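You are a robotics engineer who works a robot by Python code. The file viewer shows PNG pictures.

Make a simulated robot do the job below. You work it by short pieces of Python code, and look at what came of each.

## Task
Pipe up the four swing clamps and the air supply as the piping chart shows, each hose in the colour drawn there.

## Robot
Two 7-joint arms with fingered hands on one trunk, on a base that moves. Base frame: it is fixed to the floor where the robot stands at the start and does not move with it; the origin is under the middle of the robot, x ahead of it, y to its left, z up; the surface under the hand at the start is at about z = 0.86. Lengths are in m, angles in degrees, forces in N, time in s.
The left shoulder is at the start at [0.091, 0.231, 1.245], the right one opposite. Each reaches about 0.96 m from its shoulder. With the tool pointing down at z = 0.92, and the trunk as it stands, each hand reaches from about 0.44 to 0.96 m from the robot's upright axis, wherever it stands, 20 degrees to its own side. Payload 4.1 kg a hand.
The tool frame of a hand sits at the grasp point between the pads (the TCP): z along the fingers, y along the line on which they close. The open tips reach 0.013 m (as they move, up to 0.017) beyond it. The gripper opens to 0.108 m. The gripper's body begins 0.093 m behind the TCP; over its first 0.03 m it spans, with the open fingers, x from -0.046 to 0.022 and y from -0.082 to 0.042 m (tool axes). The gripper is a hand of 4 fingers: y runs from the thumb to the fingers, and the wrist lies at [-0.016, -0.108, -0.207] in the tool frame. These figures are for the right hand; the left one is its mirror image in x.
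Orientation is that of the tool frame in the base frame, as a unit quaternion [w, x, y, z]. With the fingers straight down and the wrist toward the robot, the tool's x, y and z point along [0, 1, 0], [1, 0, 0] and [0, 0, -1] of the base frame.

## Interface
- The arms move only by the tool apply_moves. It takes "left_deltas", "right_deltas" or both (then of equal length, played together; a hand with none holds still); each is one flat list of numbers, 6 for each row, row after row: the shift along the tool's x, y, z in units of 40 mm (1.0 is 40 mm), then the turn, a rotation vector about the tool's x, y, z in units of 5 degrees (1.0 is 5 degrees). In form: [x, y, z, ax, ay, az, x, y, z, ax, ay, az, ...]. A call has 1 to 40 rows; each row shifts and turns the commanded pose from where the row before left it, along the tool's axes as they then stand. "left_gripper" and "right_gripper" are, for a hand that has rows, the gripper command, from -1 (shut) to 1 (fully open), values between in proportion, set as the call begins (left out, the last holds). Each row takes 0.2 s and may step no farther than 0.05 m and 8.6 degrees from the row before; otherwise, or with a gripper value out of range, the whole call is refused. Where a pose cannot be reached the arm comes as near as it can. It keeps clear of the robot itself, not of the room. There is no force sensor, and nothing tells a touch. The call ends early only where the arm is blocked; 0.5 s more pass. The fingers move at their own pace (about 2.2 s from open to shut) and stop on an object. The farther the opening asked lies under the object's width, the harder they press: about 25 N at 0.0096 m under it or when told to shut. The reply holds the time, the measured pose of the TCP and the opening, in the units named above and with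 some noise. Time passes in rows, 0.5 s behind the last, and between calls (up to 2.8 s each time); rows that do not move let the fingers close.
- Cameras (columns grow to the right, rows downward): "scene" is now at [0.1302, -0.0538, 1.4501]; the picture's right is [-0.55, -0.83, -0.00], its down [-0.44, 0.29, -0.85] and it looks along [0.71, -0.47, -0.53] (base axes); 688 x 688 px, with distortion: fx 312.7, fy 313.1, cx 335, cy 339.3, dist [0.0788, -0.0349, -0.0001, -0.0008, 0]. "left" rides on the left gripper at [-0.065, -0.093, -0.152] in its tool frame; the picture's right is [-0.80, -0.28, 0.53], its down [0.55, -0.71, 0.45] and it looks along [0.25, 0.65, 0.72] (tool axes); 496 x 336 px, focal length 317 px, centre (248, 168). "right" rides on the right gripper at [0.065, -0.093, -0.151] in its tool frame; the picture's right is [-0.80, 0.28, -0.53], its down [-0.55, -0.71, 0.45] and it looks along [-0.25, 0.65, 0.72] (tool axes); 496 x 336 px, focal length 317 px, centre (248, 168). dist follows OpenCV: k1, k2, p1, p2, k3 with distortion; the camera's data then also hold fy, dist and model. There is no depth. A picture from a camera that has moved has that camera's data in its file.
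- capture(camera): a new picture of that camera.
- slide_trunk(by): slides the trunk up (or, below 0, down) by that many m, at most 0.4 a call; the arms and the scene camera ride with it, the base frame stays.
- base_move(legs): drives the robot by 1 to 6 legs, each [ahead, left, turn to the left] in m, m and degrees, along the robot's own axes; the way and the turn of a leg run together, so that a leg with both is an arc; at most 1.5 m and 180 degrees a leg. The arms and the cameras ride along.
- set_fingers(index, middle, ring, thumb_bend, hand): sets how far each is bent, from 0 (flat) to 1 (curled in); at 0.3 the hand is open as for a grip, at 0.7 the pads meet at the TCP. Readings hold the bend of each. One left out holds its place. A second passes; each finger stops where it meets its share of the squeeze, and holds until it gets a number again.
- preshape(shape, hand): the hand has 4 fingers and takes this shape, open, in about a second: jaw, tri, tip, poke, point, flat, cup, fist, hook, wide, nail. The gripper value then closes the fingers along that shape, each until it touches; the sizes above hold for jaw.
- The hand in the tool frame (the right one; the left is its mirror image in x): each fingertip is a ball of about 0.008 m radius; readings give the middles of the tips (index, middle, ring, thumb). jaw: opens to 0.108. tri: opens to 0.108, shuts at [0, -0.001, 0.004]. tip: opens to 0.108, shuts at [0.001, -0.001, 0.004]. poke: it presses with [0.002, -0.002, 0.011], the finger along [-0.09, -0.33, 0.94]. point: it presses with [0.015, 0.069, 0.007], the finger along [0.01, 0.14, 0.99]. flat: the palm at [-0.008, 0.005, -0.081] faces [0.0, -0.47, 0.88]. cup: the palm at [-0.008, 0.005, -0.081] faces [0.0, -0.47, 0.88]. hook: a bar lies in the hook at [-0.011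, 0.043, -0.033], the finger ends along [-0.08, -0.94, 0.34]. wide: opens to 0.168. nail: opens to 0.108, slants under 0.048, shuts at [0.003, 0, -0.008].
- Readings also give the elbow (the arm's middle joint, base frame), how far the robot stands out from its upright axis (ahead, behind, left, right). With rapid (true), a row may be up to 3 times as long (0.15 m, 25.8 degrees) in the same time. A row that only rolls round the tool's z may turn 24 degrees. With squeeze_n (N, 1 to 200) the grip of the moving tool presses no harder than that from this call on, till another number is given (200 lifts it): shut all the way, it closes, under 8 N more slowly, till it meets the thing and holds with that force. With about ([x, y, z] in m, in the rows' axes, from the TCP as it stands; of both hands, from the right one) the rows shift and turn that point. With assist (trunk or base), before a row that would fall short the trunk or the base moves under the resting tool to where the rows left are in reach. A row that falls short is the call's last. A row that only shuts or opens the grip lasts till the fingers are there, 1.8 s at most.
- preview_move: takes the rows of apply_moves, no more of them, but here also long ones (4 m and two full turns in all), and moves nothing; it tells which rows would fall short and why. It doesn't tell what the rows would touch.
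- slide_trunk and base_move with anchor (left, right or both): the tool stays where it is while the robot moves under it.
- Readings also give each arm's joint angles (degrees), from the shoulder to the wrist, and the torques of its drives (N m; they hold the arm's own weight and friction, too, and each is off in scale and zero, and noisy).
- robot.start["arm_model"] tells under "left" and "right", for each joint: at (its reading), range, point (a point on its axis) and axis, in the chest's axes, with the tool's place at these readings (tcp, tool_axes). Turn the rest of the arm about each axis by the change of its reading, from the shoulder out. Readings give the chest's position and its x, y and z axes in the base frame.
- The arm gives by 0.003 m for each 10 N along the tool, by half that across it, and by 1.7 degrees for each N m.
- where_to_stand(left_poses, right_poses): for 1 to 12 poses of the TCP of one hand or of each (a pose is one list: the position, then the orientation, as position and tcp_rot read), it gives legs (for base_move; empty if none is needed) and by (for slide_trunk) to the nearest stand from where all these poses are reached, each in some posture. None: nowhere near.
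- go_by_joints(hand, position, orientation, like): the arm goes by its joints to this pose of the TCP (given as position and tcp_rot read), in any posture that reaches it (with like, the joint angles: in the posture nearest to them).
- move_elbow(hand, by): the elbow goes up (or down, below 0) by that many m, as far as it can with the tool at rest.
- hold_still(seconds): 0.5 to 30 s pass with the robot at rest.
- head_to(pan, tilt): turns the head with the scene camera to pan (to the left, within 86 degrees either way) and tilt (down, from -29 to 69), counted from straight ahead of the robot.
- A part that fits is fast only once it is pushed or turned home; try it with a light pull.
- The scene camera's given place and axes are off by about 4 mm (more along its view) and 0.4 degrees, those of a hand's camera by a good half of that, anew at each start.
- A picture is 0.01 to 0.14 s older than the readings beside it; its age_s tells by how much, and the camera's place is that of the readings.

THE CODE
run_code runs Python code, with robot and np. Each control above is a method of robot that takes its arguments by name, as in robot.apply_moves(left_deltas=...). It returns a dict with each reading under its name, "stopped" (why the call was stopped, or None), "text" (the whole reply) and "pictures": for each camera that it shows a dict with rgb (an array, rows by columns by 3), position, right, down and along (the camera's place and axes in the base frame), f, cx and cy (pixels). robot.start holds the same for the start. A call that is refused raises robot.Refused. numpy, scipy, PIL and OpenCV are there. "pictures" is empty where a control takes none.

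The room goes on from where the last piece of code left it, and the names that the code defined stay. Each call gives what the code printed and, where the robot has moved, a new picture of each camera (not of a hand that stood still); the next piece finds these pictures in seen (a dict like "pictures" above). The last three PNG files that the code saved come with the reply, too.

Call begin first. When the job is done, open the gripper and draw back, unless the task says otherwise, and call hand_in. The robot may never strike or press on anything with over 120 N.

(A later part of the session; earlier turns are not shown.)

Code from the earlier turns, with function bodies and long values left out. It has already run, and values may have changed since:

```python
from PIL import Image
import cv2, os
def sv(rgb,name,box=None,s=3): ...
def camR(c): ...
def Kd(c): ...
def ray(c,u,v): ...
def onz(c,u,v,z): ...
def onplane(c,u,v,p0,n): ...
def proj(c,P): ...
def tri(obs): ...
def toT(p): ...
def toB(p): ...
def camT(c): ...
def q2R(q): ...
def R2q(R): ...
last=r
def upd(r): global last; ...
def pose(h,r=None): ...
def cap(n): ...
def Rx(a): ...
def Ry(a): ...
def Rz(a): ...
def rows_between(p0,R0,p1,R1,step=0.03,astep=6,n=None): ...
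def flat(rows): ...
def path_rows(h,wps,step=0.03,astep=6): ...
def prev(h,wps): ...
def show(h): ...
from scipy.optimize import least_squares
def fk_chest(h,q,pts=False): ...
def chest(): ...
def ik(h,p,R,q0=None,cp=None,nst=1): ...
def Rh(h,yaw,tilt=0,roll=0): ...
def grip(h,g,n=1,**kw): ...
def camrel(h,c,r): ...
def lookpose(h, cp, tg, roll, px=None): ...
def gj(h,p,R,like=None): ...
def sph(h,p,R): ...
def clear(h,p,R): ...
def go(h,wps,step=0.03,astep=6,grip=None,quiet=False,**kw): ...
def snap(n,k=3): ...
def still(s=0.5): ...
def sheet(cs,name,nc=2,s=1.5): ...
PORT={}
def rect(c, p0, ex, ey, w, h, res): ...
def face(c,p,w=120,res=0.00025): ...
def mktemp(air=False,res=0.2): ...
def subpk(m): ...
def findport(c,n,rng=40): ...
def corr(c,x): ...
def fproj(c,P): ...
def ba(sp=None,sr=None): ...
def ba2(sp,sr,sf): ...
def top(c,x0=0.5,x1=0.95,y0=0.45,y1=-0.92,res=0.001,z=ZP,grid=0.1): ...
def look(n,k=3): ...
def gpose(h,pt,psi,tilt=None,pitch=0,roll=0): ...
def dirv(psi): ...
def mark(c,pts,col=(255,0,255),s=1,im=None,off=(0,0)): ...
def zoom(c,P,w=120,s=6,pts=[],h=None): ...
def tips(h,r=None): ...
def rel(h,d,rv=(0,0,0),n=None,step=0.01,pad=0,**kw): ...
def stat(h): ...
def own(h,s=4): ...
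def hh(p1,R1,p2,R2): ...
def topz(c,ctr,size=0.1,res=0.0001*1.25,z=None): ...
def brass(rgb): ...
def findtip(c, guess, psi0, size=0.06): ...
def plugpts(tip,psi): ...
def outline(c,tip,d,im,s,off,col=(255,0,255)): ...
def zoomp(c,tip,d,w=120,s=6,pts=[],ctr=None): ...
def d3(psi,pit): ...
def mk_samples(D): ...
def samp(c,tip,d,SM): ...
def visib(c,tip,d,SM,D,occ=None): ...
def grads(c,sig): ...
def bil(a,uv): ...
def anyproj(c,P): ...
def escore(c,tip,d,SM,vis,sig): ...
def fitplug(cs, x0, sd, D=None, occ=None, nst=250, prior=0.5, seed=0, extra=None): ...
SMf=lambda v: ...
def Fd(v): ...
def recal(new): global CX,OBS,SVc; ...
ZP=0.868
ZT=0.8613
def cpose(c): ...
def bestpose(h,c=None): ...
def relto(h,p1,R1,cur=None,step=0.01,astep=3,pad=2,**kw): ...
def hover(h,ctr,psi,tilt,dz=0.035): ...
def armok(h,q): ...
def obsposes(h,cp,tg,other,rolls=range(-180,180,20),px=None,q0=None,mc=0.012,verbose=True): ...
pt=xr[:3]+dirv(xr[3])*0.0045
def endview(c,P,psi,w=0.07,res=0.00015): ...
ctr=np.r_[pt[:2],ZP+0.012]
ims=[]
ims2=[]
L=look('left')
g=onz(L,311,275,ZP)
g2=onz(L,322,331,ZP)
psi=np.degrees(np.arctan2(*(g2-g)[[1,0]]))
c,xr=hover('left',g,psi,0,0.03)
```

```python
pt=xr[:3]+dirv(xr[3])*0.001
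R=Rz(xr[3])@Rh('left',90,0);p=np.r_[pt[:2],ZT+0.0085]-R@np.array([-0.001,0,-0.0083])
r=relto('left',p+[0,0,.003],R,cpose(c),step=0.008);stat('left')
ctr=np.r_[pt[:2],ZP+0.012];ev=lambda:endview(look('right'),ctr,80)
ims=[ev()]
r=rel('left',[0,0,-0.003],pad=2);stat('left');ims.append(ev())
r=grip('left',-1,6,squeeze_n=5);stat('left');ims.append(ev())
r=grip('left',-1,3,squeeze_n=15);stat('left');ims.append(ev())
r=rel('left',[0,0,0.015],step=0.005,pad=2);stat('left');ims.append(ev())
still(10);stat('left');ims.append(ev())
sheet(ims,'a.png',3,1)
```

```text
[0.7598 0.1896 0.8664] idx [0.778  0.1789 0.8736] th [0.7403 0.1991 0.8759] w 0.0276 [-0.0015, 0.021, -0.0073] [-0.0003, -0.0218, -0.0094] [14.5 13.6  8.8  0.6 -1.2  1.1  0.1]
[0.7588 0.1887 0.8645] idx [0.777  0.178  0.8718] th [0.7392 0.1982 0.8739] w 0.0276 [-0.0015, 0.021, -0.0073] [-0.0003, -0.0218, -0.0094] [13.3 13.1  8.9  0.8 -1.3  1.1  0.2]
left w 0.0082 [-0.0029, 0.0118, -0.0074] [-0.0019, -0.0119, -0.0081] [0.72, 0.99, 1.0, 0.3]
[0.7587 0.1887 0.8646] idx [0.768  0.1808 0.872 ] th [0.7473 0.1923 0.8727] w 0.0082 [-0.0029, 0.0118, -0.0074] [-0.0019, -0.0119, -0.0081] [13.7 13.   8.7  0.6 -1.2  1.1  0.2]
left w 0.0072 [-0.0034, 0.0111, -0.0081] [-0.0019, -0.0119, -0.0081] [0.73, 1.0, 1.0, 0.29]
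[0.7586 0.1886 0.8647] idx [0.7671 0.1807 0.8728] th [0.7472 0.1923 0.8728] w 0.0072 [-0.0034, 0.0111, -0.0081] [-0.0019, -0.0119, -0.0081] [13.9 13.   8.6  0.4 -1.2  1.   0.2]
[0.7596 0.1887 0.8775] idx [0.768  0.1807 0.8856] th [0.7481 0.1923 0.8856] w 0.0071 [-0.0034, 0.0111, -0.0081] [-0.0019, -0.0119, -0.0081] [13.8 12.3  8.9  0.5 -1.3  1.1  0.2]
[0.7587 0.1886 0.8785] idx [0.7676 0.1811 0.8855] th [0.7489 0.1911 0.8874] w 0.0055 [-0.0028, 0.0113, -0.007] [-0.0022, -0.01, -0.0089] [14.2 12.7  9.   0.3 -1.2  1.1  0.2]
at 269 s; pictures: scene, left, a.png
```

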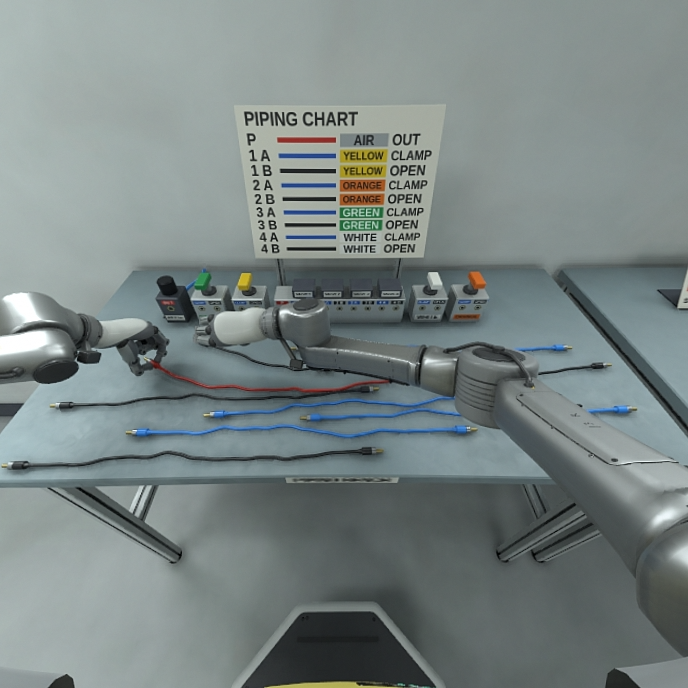

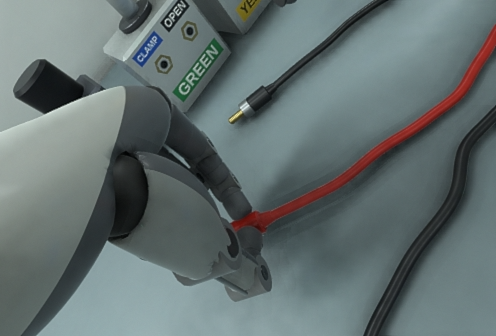

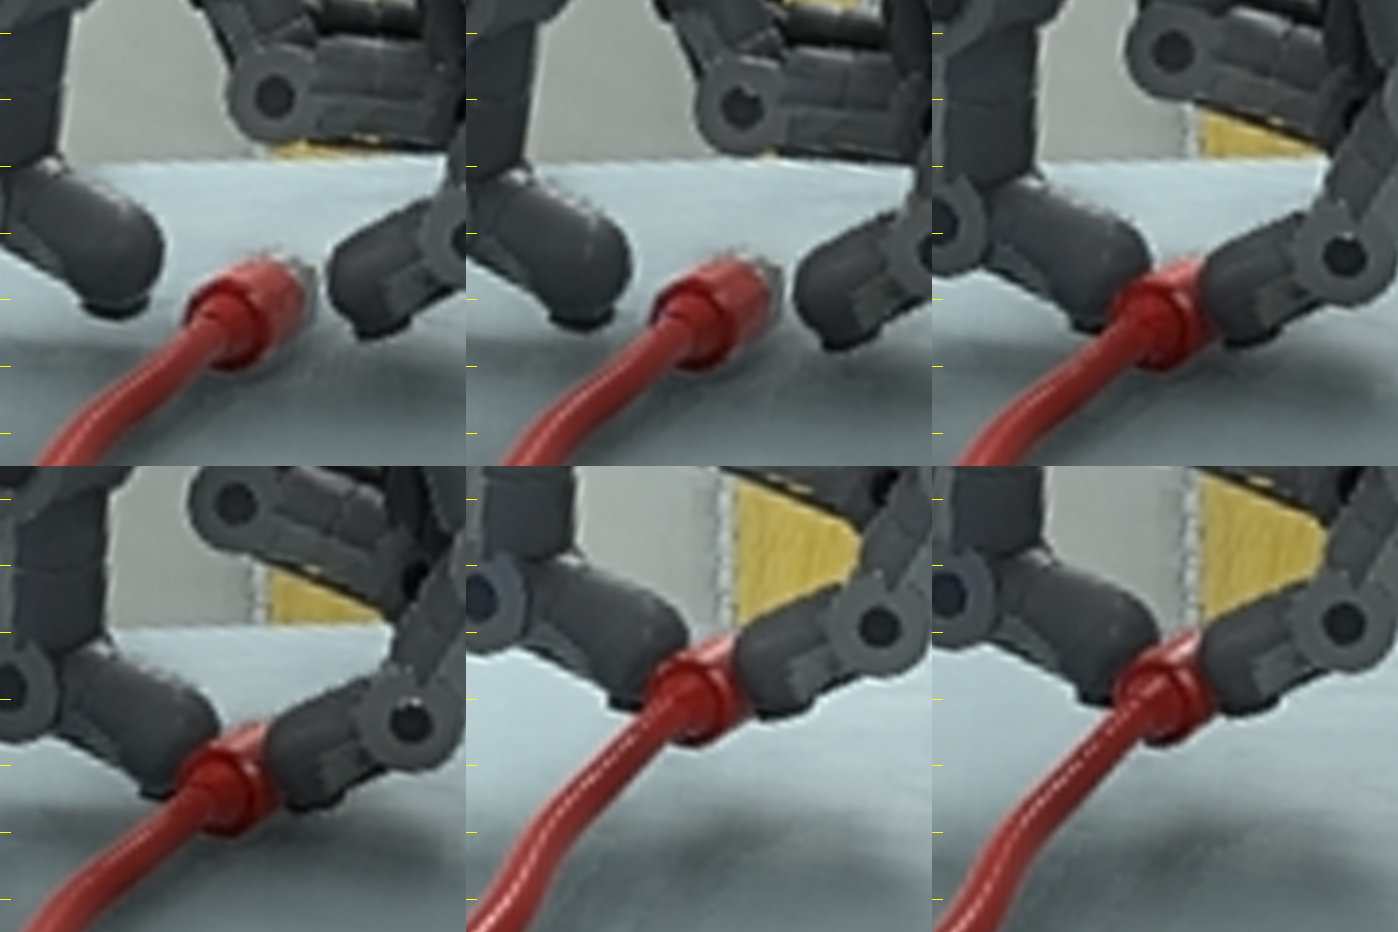

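```python
r=rel('left',[0,0,-0.013],step=0.005,pad=1);r=grip('left',-0.55,4,squeeze_n=5);stat('left')
ims=[ev()]
for i in range(2):
    r=rel('left',[0,0,-0.0025],pad=2);stat('left')
ims.append(ev())
r=grip('left',-1,6,squeeze_n=5);stat('left');ims.append(ev())
r=grip('left',-1,3,squeeze_n=25);stat('left');ims.append(ev())
r=rel('left',[0,0,0.015],step=0.005,pad=2);stat('left');ims.append(ev())
still(3);stat('left');ims.append(ev())
sheet(ims,'a.png',3,1)
```

```text
left w 0.0235 [-0.0017, 0.0202, -0.007] [0.0003, -0.0203, -0.0082] [0.7, 0.93, 0.95, 0.29]
[0.7593 0.1883 0.8661] idx [0.7766 0.1777 0.8731] th [0.7413 0.1976 0.8743] w 0.0235 [-0.0017, 0.0202, -0.007] [0.0003, -0.0203, -0.0082] [13.9 13.1  8.7  0.6 -1.2  1.1  0.2]
[0.7598 0.1888 0.8618] idx [0.7772 0.1783 0.8688] th [0.7419 0.1982 0.87  ] w 0.0235 [-0.0017, 0.0202, -0.007] [0.0003, -0.0203, -0.0082] [13.5 13.3  9.   0.8 -1.3  1.   0.2]
[0.7596 0.1891 0.8612] idx [0.777  0.1779 0.8684] th [0.7416 0.1985 0.8694] w 0.0234 [-0.0023, 0.0205, -0.0072] [0.0003, -0.0203, -0.0082] [13.7 12.6  8.3  0.4 -1.2  1.   0.1]
left w 0.01 [-0.0019, 0.0131, -0.0078] [-0.0026, -0.0124, -0.0089] [0.72, 0.99, 1.0, 0.3]
[0.7596 0.1893 0.861 ] idx [0.7705 0.1818 0.8688] th [0.7474 0.1926 0.8699] w 0.01 [-0.0019, 0.0131, -0.0078] [-0.0026, -0.0124, -0.0089] [13.7 12.4  8.7  0.7 -1.2  1.1  0.2]
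left w 0.0091 [-0.0031, 0.0124, -0.0081] [-0.0018, -0.0111, -0.0105] [0.72, 1.0, 1.0, 0.27]
[0.7596 0.1892 0.861 ] idx [0.7693 0.1809 0.8691] th [0.7489 0.1926 0.8715] w 0.0091 [-0.0031, 0.0124, -0.0081] [-0.0018, -0.0111, -0.0105] [14.  12.7  8.8  0.3 -1.2  1.   0.1]
[0.7593 0.1889 0.8755] idx [0.769  0.1806 0.8836] th [0.7486 0.1923 0.886 ] w 0.0091 [-0.0031, 0.0124, -0.0081] [-0.0018, -0.0111, -0.0105] [14.1 12.3  9.   0.5 -1.2  1.1  0.2]
[0.7593 0.1888 0.8754] idx [0.7691 0.1805 0.8835] th [0.7499 0.1913 0.8848] w 0.0084 [-0.0031, 0.0124, -0.0081] [-0.002, -0.0096, -0.0094] [14.1 12.8  9.   0.4 -1.2  1.1  0.2]
at 281 s; pictures: scene, left, a.png
```

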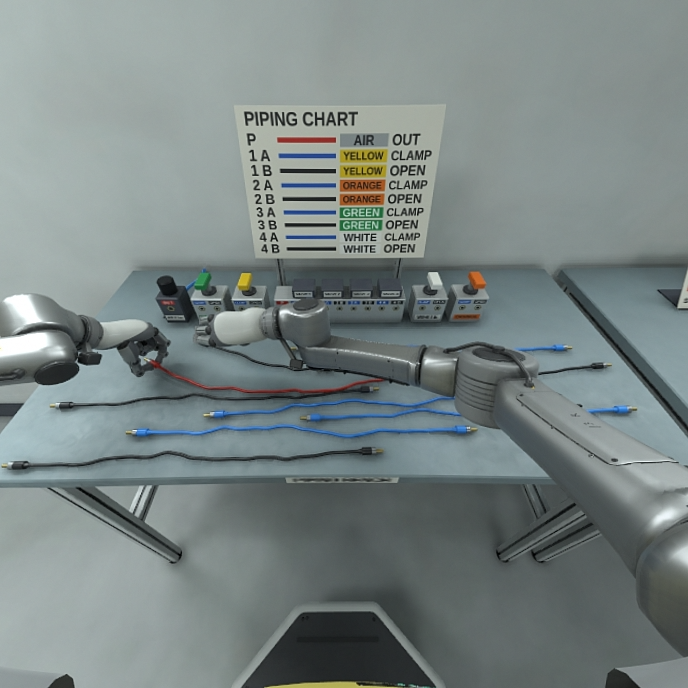

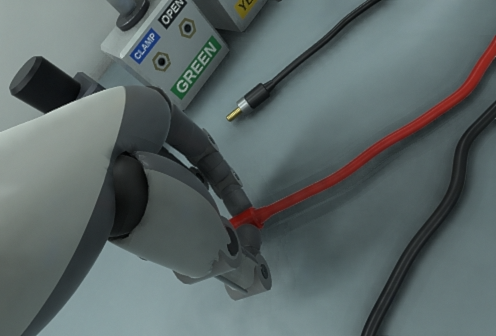

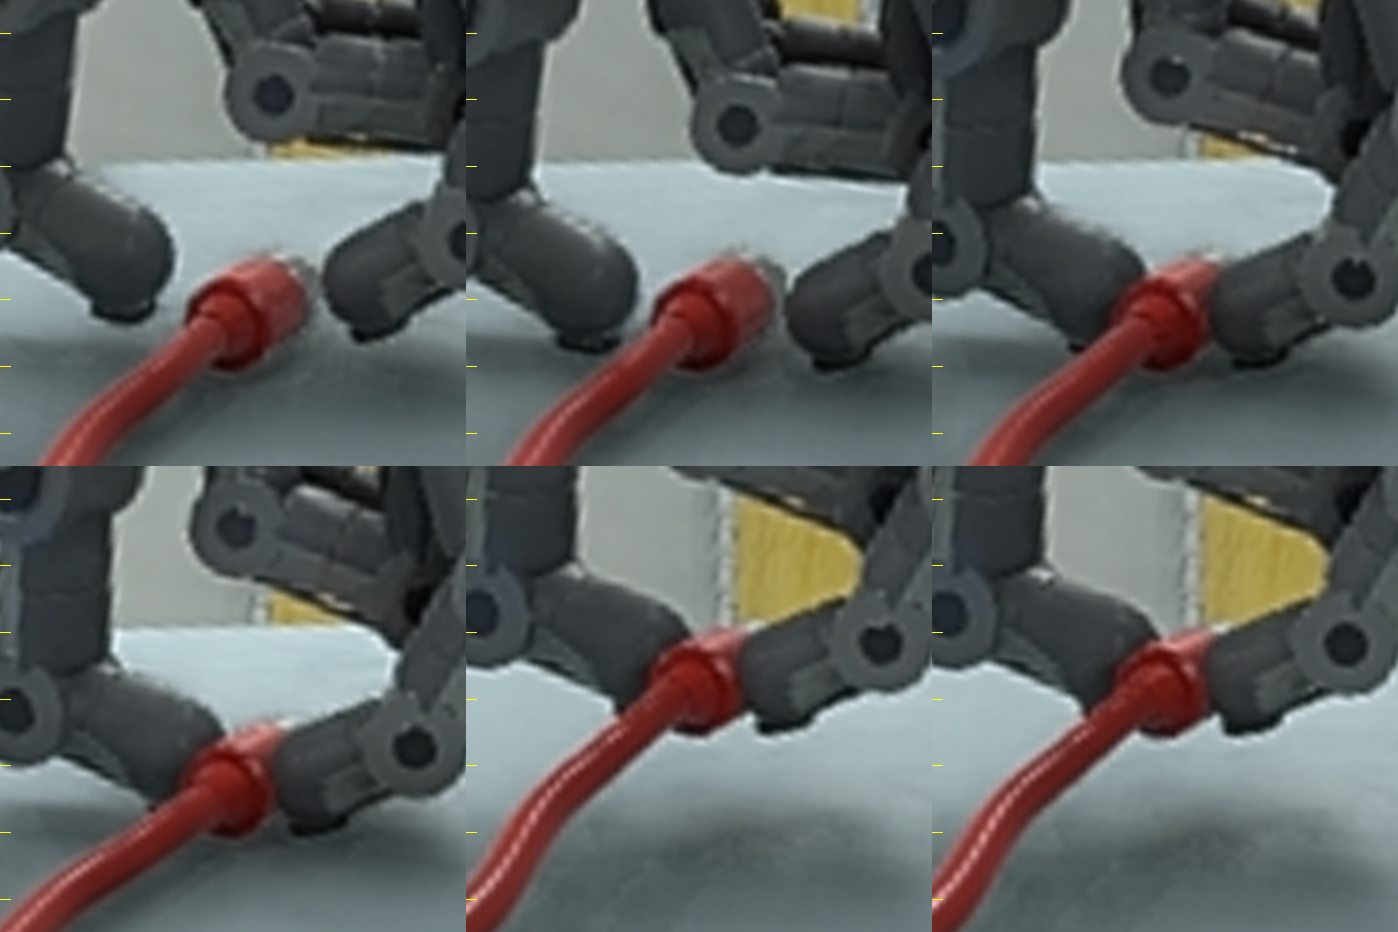

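```python
r=rel('right',[0,-0.04,0.01],step=0.02)
ims=[];ims2=[]
for a in(40,20,0,-15,-30):
    R=Rz(a)@Rh('left',90,0);p=np.array([0.77,0.18,0.885]);r=relto('left',p,R,pose('left'),astep=3);stat('left');ims.append(own('left',3))
    O=look('right');ims2.append(cv2.resize(endview(O,[0.77,0.18,0.90],83,0.09,0.0002),(390,420)))
    if last['left_grip_width']<0.003: break
sheet(ims+ims2,'a.png',len(ims),0.85)
```

```text
[0.7697 0.1811 0.8858] idx [0.7748 0.1693 0.8937] th [0.7619 0.1871 0.8952] w 0.0081 [-0.0037, 0.0123, -0.0079] [-0.002, -0.0096, -0.0094] [16.2 12.1  8.9  0.  -1.   1.   0.2]
[0.7701 0.1784 0.8849] idx [0.7709 0.1656 0.8928] th [0.765  0.1867 0.8943] w 0.008 [-0.0037, 0.0123, -0.0079] [-0.002, -0.0096, -0.0094] [17.9 12.4  8.9  0.4 -0.6  0.8  0.2]
[0.7703 0.1818 0.8846] idx [0.7673 0.1704 0.8924] th [0.7683 0.1914 0.894 ] w 0.0076 [-0.0031, 0.0114, -0.0078] [-0.002, -0.0096, -0.0094] [19.3 12.4  8.8  0.1 -0.3  0.5  0.2]
[0.7709 0.1796 0.8838] idx [0.7636 0.169  0.8919] th [0.7715 0.1894 0.8932] w 0.0073 [-0.0043, 0.0122, -0.0081] [-0.002, -0.0096, -0.0094] [20.4 12.1  8.2  0.8 -0.3  0.3  0.2]
[0.7691 0.1801 0.8862] idx [0.7609 0.1714 0.8941] th [0.7721 0.1894 0.8956] w 0.0064 [-0.0027, 0.0116, -0.0079] [-0.002, -0.0096, -0.0094] [21.4 11.3  7.9  0.7 -0.3  0.1  0.2]
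at 297 s; pictures: scene, right, left, a.png
```

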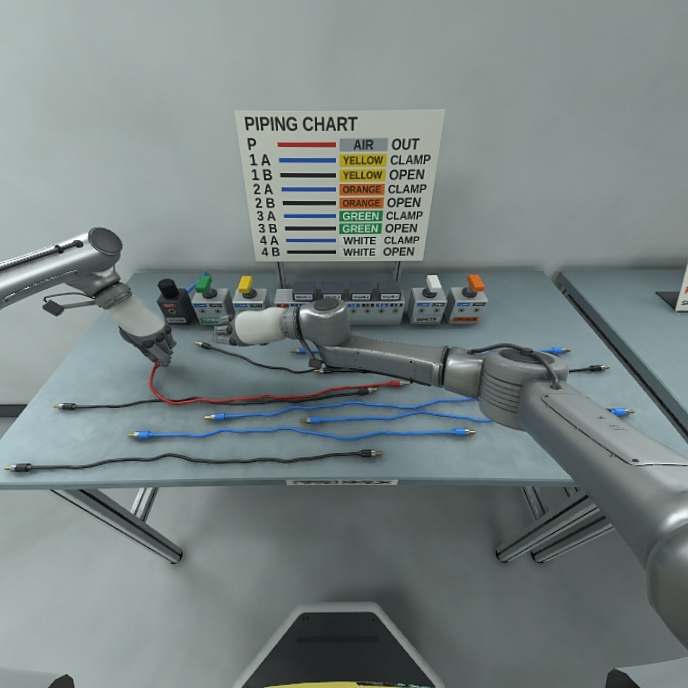

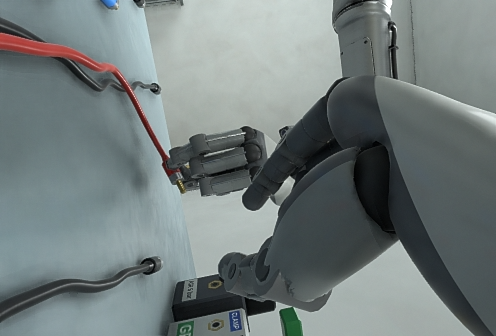

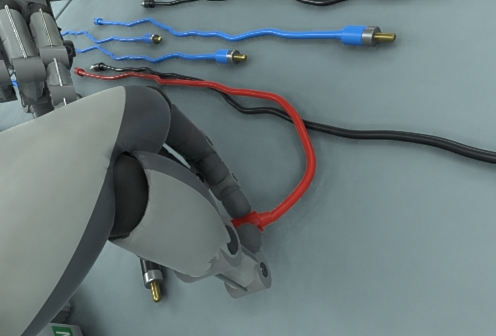

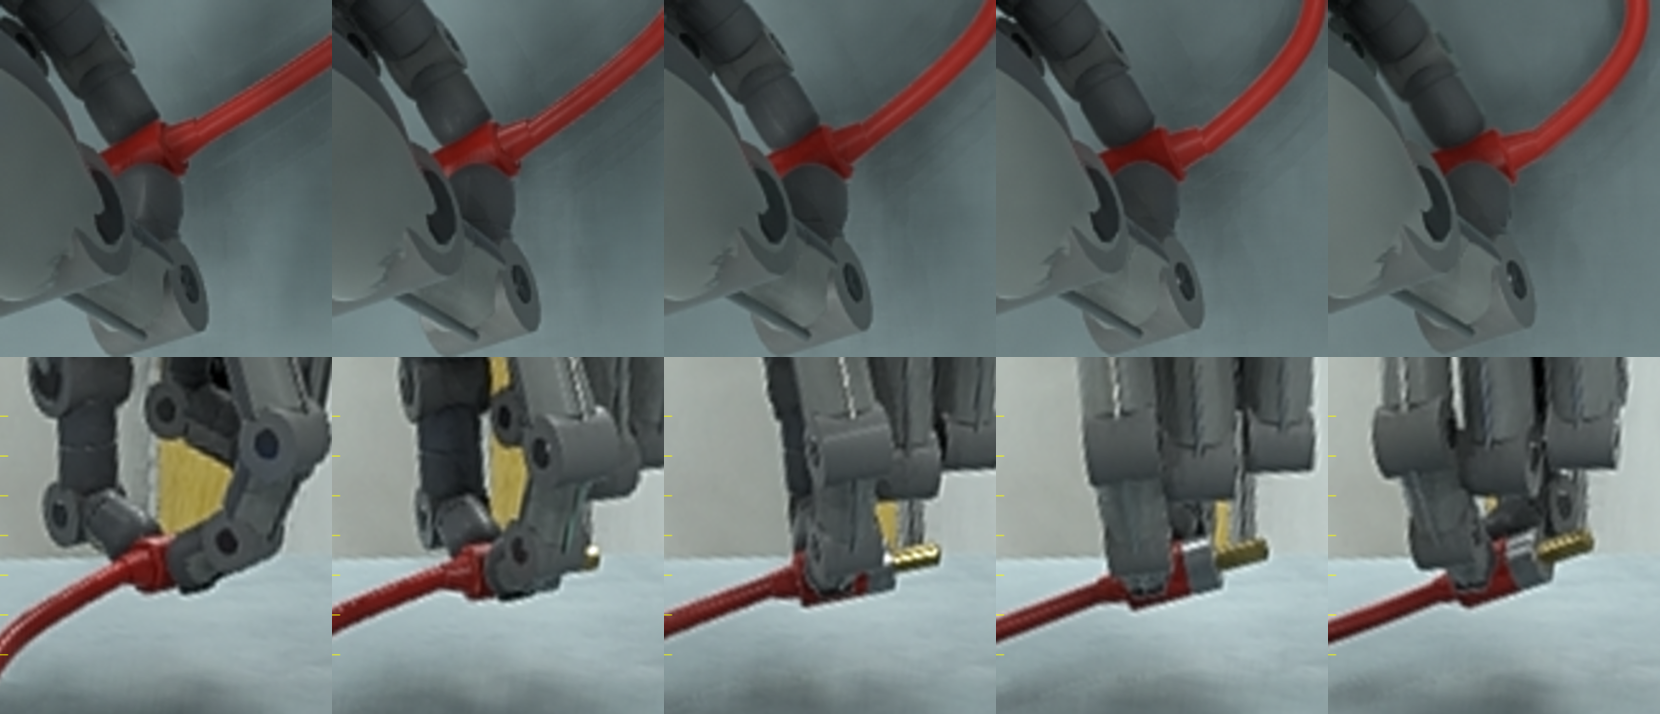

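```python
R=Rz(35)@Rh('left',90,0);r=relto('left',np.array([0.78,0.18,0.878]),R,pose('left'),astep=5,pad=0)
r=rel('left',[0,0,-0.014],pad=1);stat('left')
r=grip('left',-0.5,4,squeeze_n=5);stat('left')
r=rel('left',[0,0,0.05],step=0.02);r=rel('right',[0,-0.08,0.03],step=0.02)
still();L=look('left');S=look('scene');Image.fromarray(top(S)).save('b.png')
x,tip,d,q=fitplug([L],np.r_[0.775,0.185,ZP,45,0],[.008,.008,0,12,0],nst=1500);print(x,q)
Image.fromarray(zoomp(L,tip,d,160,5,tips('left'))).save('a.png')
```

```text
[0.7804 0.1792 0.8643] idx [0.7844 0.1677 0.872 ] th [0.7733 0.186  0.8736] w 0.007 [-0.0032, 0.0118, -0.0076] [-0.002, -0.0096, -0.0094] [14.6 10.7  7.6 -0.3 -0.8  0.7  0.1]
left w 0.0272 [-0.0023, 0.0221, -0.0068] [-0.0003, -0.0225, -0.0088] [0.68, 0.93, 0.95, 0.3]
[0.7795 0.1794 0.8625] idx [0.7901 0.1599 0.8694] th [0.7665 0.1978 0.8712] w 0.0272 [-0.0023, 0.0221, -0.0068] [-0.0003, -0.0225, -0.0088] [16.3 12.   9.3 -0.3 -0.7  0.9  0.1]
[ 0.7826  0.1905  0.868  54.1852  0.    ] [np.float64(0.09)]
at 310 s; pictures: scene, right, left, b.png, a.png
```

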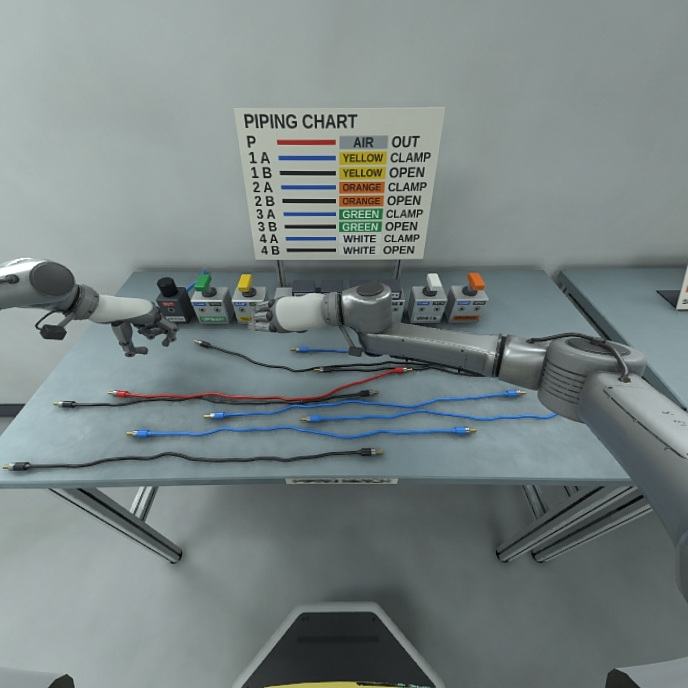

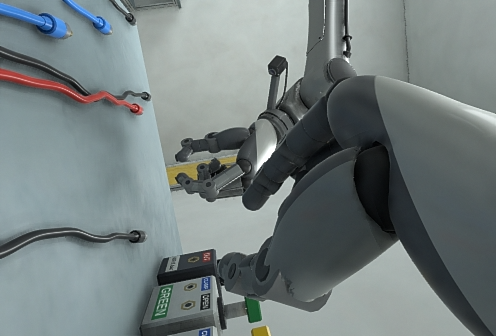

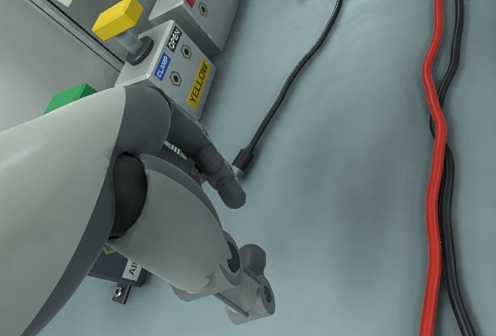

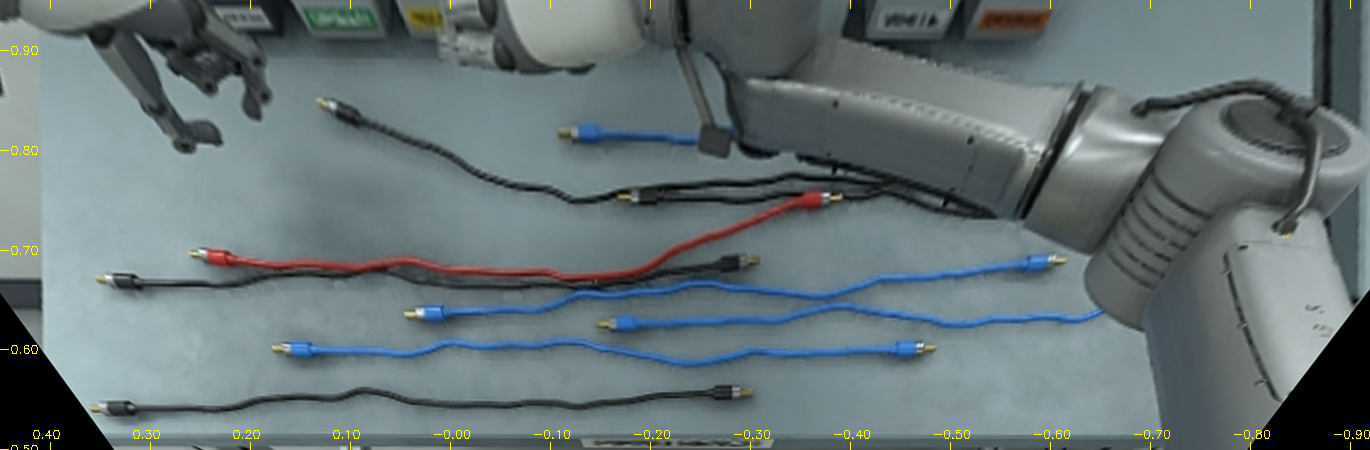

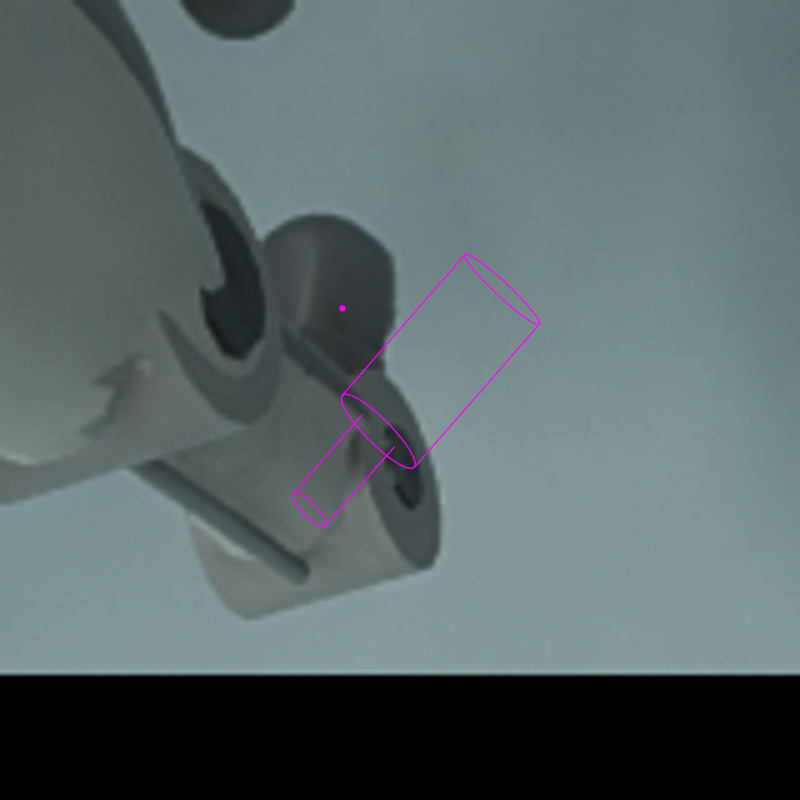

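```python
PN=np.array([0.0025,-0.0005,-0.0083])  # nail pinch point, right hand
def pn(h): return PN*np.array([1 if h=='right' else -1,1,1])
def npose(h,pt,psi,tilt,roll=0):
    R=Rz(psi)@Rh(h,90,tilt,roll);return np.array(pt,float)-R@pn(h),R
def oth(h): return 'left' if h=='right' else 'right'
def obs_search(h,port,cands,top_=6,tilt=33):
    # h = inserting hand
    o=oth(h);sg=-1 if h=='left' else 1
    tg=PORT[port]-[0.012,0,0];other=npose(h,PORT[port]-[0.03,0,0],0,tilt);out=[]
    for az,el,d in cands:
        cp=tg+d*np.array([-np.cos(np.radians(el))*np.cos(np.radians(az)),sg*np.cos(np.radians(el))*np.sin(np.radians(az)),np.sin(np.radians(el))])
        for px in((70,90),(70,170),(150,60),(110,130)):
            px=px if o=='right' else (496-px[0],px[1])
            for roll in range(-180,180,15):
                p,R=lookpose(o,cp,tg,roll,px);cl=clear(o,p,R);d_=hh(*other,p,R) if o=='right' else hh(p,R,*other)
                m=min(cl.min(),d_)
                if m>0.012: out.append((m,az,el,d,px,roll,p,R,cl,d_))
    return out
out=obs_search('left','GO',[(70,25,0.2),(75,30,0.22),(65,30,0.2)])
for az in(70,75,65):
    for a in sorted([a for a in out if a[1]==az],key=lambda a:-a[0])[:6]:
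        k=ik('right',a[6],a[7],q0=[60,14,-75,67,-16,21,29]);print(a[1:6],a[6],a[8],a[9],k[:3],armok('right',k[1]))
```

```text
(75, 30, 0.22, (70, 90), 150) [0.786  0.0615 0.9576] [0.017 0.025 0.076] 0.022 (np.float64(0.0), array([ 66.,  11., -73.,  54., -50.,  39., -65.]), np.float64(34.0)) 0.111
at 310 s; pictures: none, as the robot has not moved
```

```python
SPH=np.array([[0,0,-.008,.018],[0,.03,-.04,.022],[0,-.04,-.025,.018],[0,-.048,-.06,.022],[-.028,.02,-.048,.022],[-.012,.02,-.095,.033],[-.012,-.04,-.11,.038],[-.015,-.07,-.155,.038],[-.016,-.108,-.207,.05],[.069,-.105,-.162,.028],[.04,-.12,-.2,.025]])
def clear(h,p,R):
    P,rr=sph(h,np.array(p),R)
    def box(lo,hi): return (np.linalg.norm(np.maximum(np.maximum(np.array(lo)-P,P-np.array(hi)),0),axis=1)-rr).min()
    t=box([.51,-.89,.8],[1.2,.42,.872]);b=min(box([.912,-.6,.86],[1.0,.23,.99]),box([.88,-.6,.86],[1.0,.23,.92]))
    ch=min(box([.995+k*.009,-.45,1.005+k*.029],[1.1,-.01,1.04+k*.029]) for k in range(10))
    return np.array([t,b,ch]).round(3)
out=obs_search('left','GO',[(72,25,0.22),(72,25,0.25),(78,25,0.24),(65,30,0.22)])
for key in((72,25,0.22),(72,25,0.25),(78,25,0.24),(65,30,0.22)):
    for a in sorted([a for a in out if a[1:4]==key],key=lambda a:-a[0])[:5]:
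        k=ik('right',a[6],a[7],q0=[60,14,-75,67,-16,21,29]);print(a[1:6],a[6],a[8],a[9],k[1],k[2],armok('right',k[1]))
```

```text
(72, 25, 0.22, (70, 90), -105) [0.9416 0.0526 1.0339] [0.102 0.028 0.039] 0.015 [ 74.   8. -77.  51.   5.  12.  -6.] 31.0 0.168
(72, 25, 0.22, (70, 90), -90) [0.9639 0.0389 1.0207] [0.103 0.013 0.02 ] 0.033 [ 76.   8. -81.  49.  22.   9.  -3.] 31.0 0.162
(72, 25, 0.25, (70, 90), -105) [0.9332 0.0268 1.0466] [0.115 0.041 0.046] 0.027 [ 72.  13. -74.  57.  -9.  11.   6.] 36.0 0.18
(72, 25, 0.25, (70, 90), -90) [0.9555 0.0131 1.0334] [0.115 0.025 0.028] 0.043 [ 73.  12. -75.  53.  -4.  10.  18.] 35.0 0.178
(72, 25, 0.25, (70, 170), 165) [0.7934 0.0409 0.9566] [0.033 0.051 0.127] 0.024 [ 68.  17. -76.  63. -59.  31. -34.] 40.0 0.129
(72, 25, 0.25, (70, 90), 150) [0.7754 0.0383 0.9655] [0.022 0.05  0.125] 0.039 [ 60.  16. -69.  63. -54.  33. -65.] 39.0 0.097
(72, 25, 0.25, (70, 90), 165) [0.7862 0.0474 0.9912] [0.049 0.049 0.126] 0.022 [ 61.  15. -68.  64. -51.  31. -52.] 38.0 0.115
(78, 25, 0.24, (70, 90), -105) [0.9409 0.0387 1.0423] [0.11  0.032 0.033] 0.024 [ 75.  10. -77.  47.  -1.  23.   1.] 33.0 0.179
(78, 25, 0.24, (70, 170), 165) [0.8003 0.0382 0.9524] [0.029 0.026 0.1  ] 0.019 [ 67.  14. -73.  56. -53.  40. -46.] 37.0 0.125
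(78, 25, 0.24, (70, 90), 150) [0.7827 0.0337 0.9613] [0.018 0.024 0.099] 0.035 [ 61.  13. -67.  55. -50.  44. -74.] 36.0 0.097
(78, 25, 0.24, (70, 90), 165) [0.7925 0.0438 0.9869] [0.045 0.024 0.1  ] 0.017 [ 63.  14. -70.  58. -42.  39. -62.] 37.0 0.112
(78, 25, 0.24, (70, 170), -90) [0.9331 0.0443 1.0245] [0.111 0.015 0.037] 0.021 [ 81.   5. -93.  32.  17.  40.  15.] 28.0 0.173
(65, 30, 0.22, (70, 90), 150) [0.784  0.0828 0.9576] [0.022 0.063 0.138] 0.02 [ 66.  11. -75.  60. -60.  26. -48.] 34.0 0.108
(65, 30, 0.22, (70, 90), -105) [0.9422 0.0584 1.035 ] [0.12  0.03  0.046] 0.018 [ 77.   8. -80.  51. -12.   3.  17.] 31.0 0.187
(65, 30, 0.22, (70, 90), -90) [0.9621 0.0411 1.0224] [0.121 0.018 0.027] 0.034 [ 78.   8. -83.  49.  -1.   1.  24.] 31.0 0.181
at 310 s; pictures: none, as the robot has not moved
```

```python
def obspose(h,port,az=72,el=25,d=0.25,roll=157,px=(70,90)):
    o=oth(h);sg=-1 if h=='left' else 1
    tg=PORT[port]-[0.012,0,0]
    cp=tg+d*np.array([-np.cos(np.radians(el))*np.cos(np.radians(az)),sg*np.cos(np.radians(el))*np.sin(np.radians(az)),np.sin(np.radians(el))])
    return lookpose(o,cp,tg,roll if o=='right' else -roll,px if o=='right' else (496-px[0],px[1]))
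po,Ro=obspose('left','GO')
ps=po+[-0.02,-0.28,0.08];k=ik('right',ps,Ro,q0=[60,16,-69,63,-54,33,-65]);print(k,clear('right',ps,Ro))
r=rel('right',[0,-0.1,0.1],step=0.03)
r=gj('right',ps,Ro,like=k[1])
r=upd(robot.preshape(shape='fist',hand='right'))
print(prev('right',[(po+[0,-0.05,0.02],Ro),(po,Ro)])['text'])
def hover(h,ctr,psi,tilt,dz=0.03,sd=.005):
    p,R=npose(h,[ctr[0],ctr[1],ZP+dz],psi,tilt)
    p0,R0=pose(h);zz=max(p0[2],p[2]+0.04)
    r=go(h,[(np.r_[p0[:2],zz],R0),(np.r_[p[:2],zz],R),(p,R)]);still()
    c=look(h);x,tip,d,q=fitplug([c],np.r_[ctr[0],ctr[1],ZP,psi,0],[sd,sd,0,6,0],nst=600);print(x,q)
    Image.fromarray(zoomp(c,tip,d,160,5,tips(h))).save('a.png')
    return c,x
print(clear('left',*npose('left',[0.836,0.103,ZP],62,45)))
c,xr=hover('left',[0.836,0.103],62,45)
```

```text
(np.float64(0.0), array([ 44.,  47., -46.,  90., -57.,  53., -53.]), np.float64(54.0), array([ 0.49, -0.68,  1.06])) [0.115 0.116 0.156]
right p [ 0.7601 -0.2374  1.0583] x [ 0.964 -0.102 -0.245] y [-0.211  0.262 -0.942] z [0.16  0.96  0.231] w 0.0336 q [47.1, 49.8, -51.0, 91.9, -52.5, 49.1, -55.1] elb [ 0.493 -0.696  1.08 ]
every row is in reach
right fingertips at the last pose, as now bent (base frame): [[0.74, -0.252, 0.956], [0.707, -0.282, 0.975], [0.69, -0.282, 0.98], [0.735, -0.259, 0.945]]
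[-0.018  0.005  0.154]
left p [0.8396 0.1109 0.8965] x [0.329 0.623 0.71 ] y [ 0.884 -0.468  0.001] z [ 0.332  0.627 -0.704] w 0.0271 q [53.1, 61.3, -80.1, 109.8, 6.9, -68.9, 43.8] elb [0.479 0.304 1.137]
[ 0.835   0.1021  0.868  68.0805  0.    ] [np.float64(0.41)]
at 319 s; pictures: scene, right, left, a.png
```

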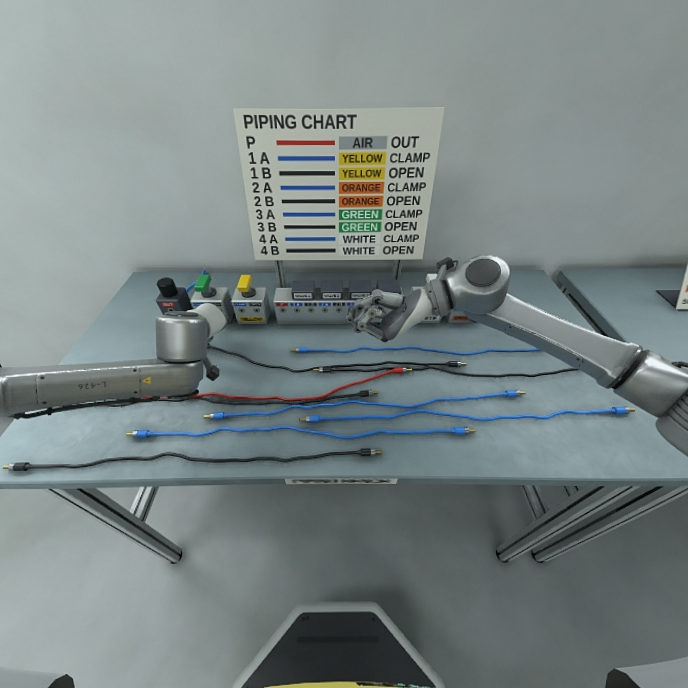

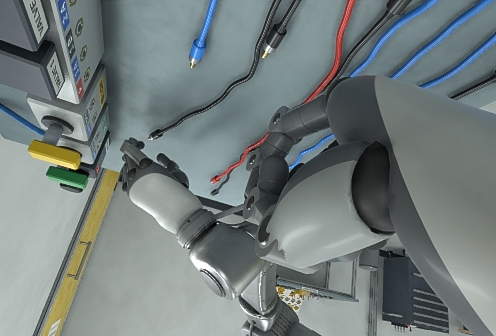

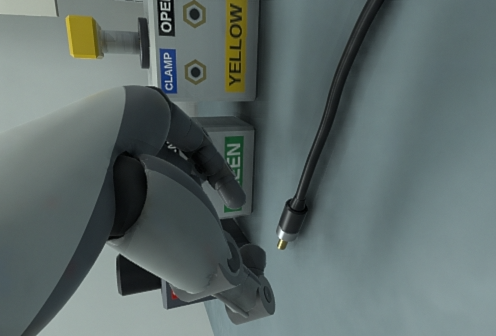

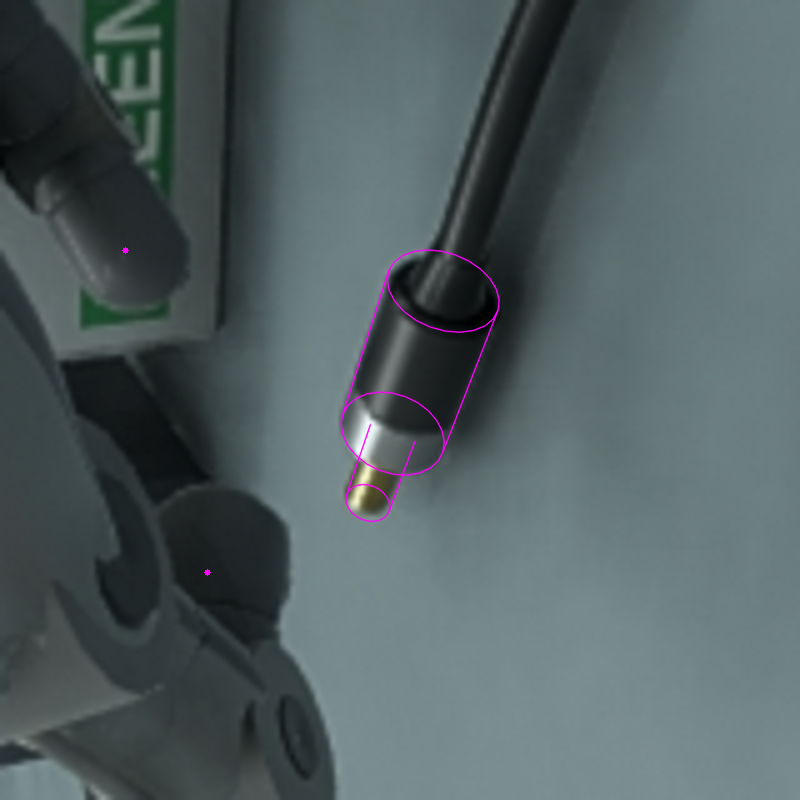

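```python
def descend(h,c,xr,tilt,ahead=0.001,zc=0.8678):
    psi=xr[3];pt=xr[:3]+dirv(psi)*ahead
    p,R=npose(h,[pt[0],pt[1],0.877],psi,tilt);relto(h,p,R,cpose(c),step=0.008);stat(h)
    c=look(h,2);x2,tip,d,q=fitplug([c],xr,[.0015,.0015,0,2,0],nst=60);print(x2,q)
    ims=[own(h)]
    pc,Rc=cpose(c);pb,Rb=bestpose(h,c);pc[2]=pb[2]
    pt=(x2[:3]+xr[:3])/2+dirv(psi)*ahead
    p,R=npose(h,[pt[0],pt[1],zc],psi,tilt);relto(h,p,R,(pc,Rb),step=0.004);stat(h)
    return ims+[own(h)]
ims=descend('left',c,xr,45)
r=rel('left',[0,0,-0.0015],pad=2);stat('left');ims.append(own('left'))
sheet(ims,'a.png',3,1)
```

```text
[0.8401 0.11   0.8746] idx [0.8582 0.0958 0.8777] th [0.8169 0.1125 0.8807] w 0.0271 [-0.0023, 0.0221, -0.0068] [-0.0003, -0.0225, -0.0088] [17.9  9.7  8.6  2.6 -1.7  0.2  0.2]
[ 0.8385  0.1014  0.868  66.6241  0.    ] [np.float64(0.31)]
[0.8405 0.1078 0.8643] idx [0.8587 0.0948 0.8695] th [0.8172 0.1101 0.8702] w 0.0277 [-0.0003, 0.0217, -0.0075] [-0.0003, -0.0225, -0.0088] [14.9  8.2  6.7  2.8 -0.7  0.4  0.3]
[0.8411 0.1078 0.864 ] idx [0.8585 0.0942 0.8689] th [0.8178 0.1102 0.8699] w 0.0277 [-0.001, 0.0213, -0.0078] [-0.0003, -0.0225, -0.0088] [13.8  7.4  6.   2.6 -0.4  0.6  0.3]
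at 323 s; pictures: scene, left, a.png
```

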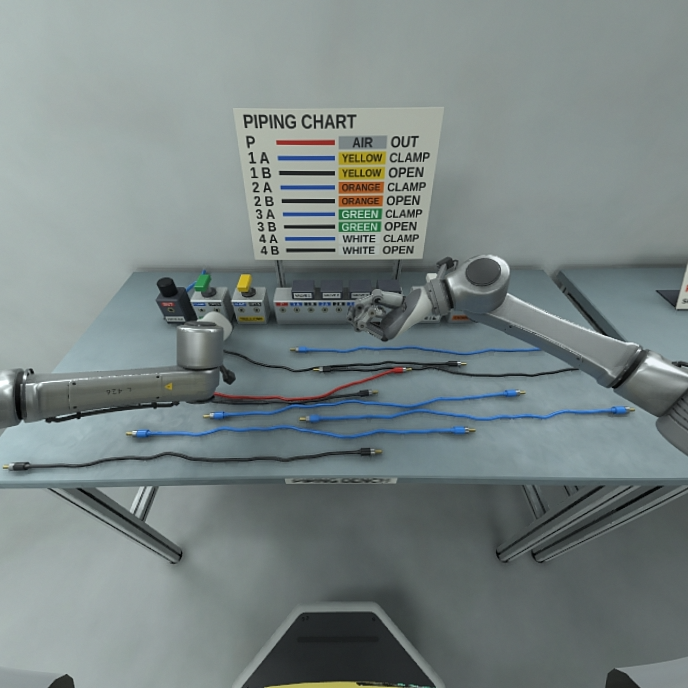

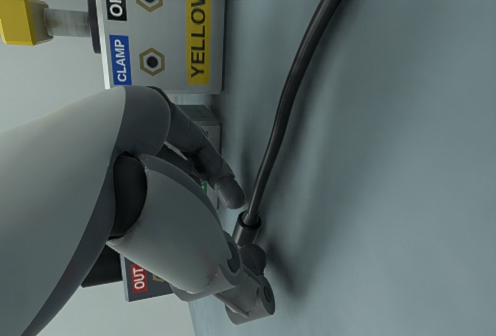

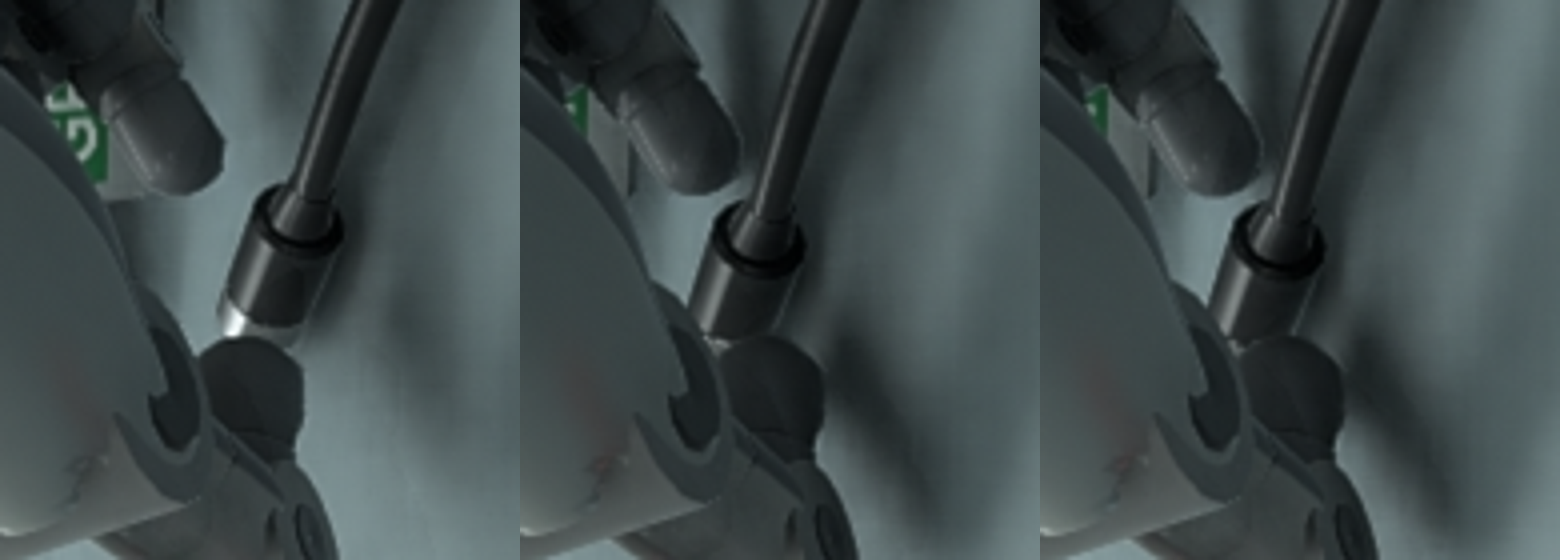

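```python
def localize(c,thr=0.85,verbose=True):
    o=[]
    for n in PORT:
        v=PORT[n]-c['position']
        if np.linalg.norm(v)>0.42 or v[0]/np.linalg.norm(v)<0.12: continue
        f=findport(c,n,30)
        if f and f[1]>thr:o.append((n,f[0],f[1]))
    if not o:
        if verbose:print('no ports');
        return c
    P=np.array([PORT[a[0]] for a in o]);U=np.array([a[1] for a in o]);sg=np.array([.07 if a[2]>.94 else .25 for a in o])[:,None]
    s=least_squares(lambda x:np.r_[((fproj(corr(c,x),P)-U)/sg).ravel(),x[:3]/.001,x[3:]/.0025],np.zeros(6),x_scale=1e-3,loss='soft_l1',f_scale=2)
    if verbose:print(c['name'],[(a[0],round(float(a[2]),2)) for a in o],(s.x*1000).round(1),'res',np.abs(fproj(corr(c,s.x),P)-U).max().round(2))
    return corr(c,s.x)
h='left'
r=grip(h,-1,5,squeeze_n=5);stat(h);ims=[own(h)]
r=grip(h,-1,2,squeeze_n=25);stat(h);ims.append(own(h))
p0,R0=pose(h)
w=[(p0+[0,0,0.02],R0),npose(h,[0.84,0.09,0.905],35,41),npose(h,PORT['GO']-[0.052,0,0],0,37)]
r=go(h,w,step=0.012,astep=6);stat(h);ims.append(own(h))
r=go('right',[(po+[0,-0.05,0.02],Ro),(po,Ro)],step=0.045)
still();stat(h)
L=localize(look('left'));O=localize(look('right'),0.75)
sheet(ims,'a.png',3,1)
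sheet([zoom(O,PORT['GO']-[.03,0,0],110,7),zoom(L,PORT['GO']-[.05,0,0],110,7)],'b.png',2,1)
```

```text
left w 0.0119 [-0.0022, 0.0152, -0.0077] [-0.0019, -0.011, -0.0088] [0.72, 0.99, 1.0, 0.3]
[0.841  0.1079 0.8645] idx [0.8526 0.0958 0.8684] th [0.828  0.1049 0.8693] w 0.0119 [-0.0022, 0.0152, -0.0077] [-0.0019, -0.011, -0.0088] [13.6  7.   5.7  2.6 -0.2  0.8  0.4]
left w 0.0103 [-0.0025, 0.0137, -0.0083] [-0.0025, -0.0086, -0.0095] [0.72, 1.0, 1.0, 0.27]
[0.841  0.1079 0.8647] idx [0.8509 0.0958 0.8689] th [0.8299 0.1032 0.8696] w 0.0103 [-0.0025, 0.0137, -0.0083] [-0.0025, -0.0086, -0.0095] [13.8  7.4  5.7  2.3 -0.4  0.5  0.3]
left p [0.8735 0.0821 0.9015] x [ 0.804 -0.002  0.594] y [-0.    -1.    -0.004] z [ 0.594  0.003 -0.804] w 0.0082 q [81.2, 68.4, -118.5, 91.6, 26.3, 14.9, 9.4] elb [0.497 0.3   1.269]
!! off by 0.0044 0.6 ["left joints allow a turn about the tool's z of: [240.0, -150.0]"]
[0.8735 0.0821 0.9015] idx [0.8672 0.0682 0.9065] th [0.8658 0.0917 0.9073] w 0.0082 [-0.0021, 0.0139, -0.0078] [-0.0027, -0.0096, -0.0092] [19.4  7.3  7.8 -1.7 -0.2  0.9  0.2]
right p [0.7805 0.0433 0.9785] x [ 0.963 -0.108 -0.246] y [-0.209  0.271 -0.94 ] z [0.169 0.956 0.238] w 0.0 q [57.4, 13.6, -61.5, 63.7, -63.1, 36.3, -53.4] elb [ 0.567 -0.464  1.029]
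[0.8734 0.0825 0.9013] idx [0.8662 0.0765 0.9059] th [0.8659 0.0854 0.9067] w 0.0002 [-0.0031, 0.006, -0.008] [-0.0029, -0.0029, -0.0088] [20.   7.2  7.6 -1.5 -0.2  0.9  0.2]
left [('1B', 0.93)] [ 0.3  0.2  0.1 -0.6  0.9  0.1] res 0.02
right [('GO', 0.81)] [ 0.2  0.2  0.2 -0.3  0.5 -0.1] res 0.01
at 334 s; pictures: scene, right, left, a.png, b.png
```

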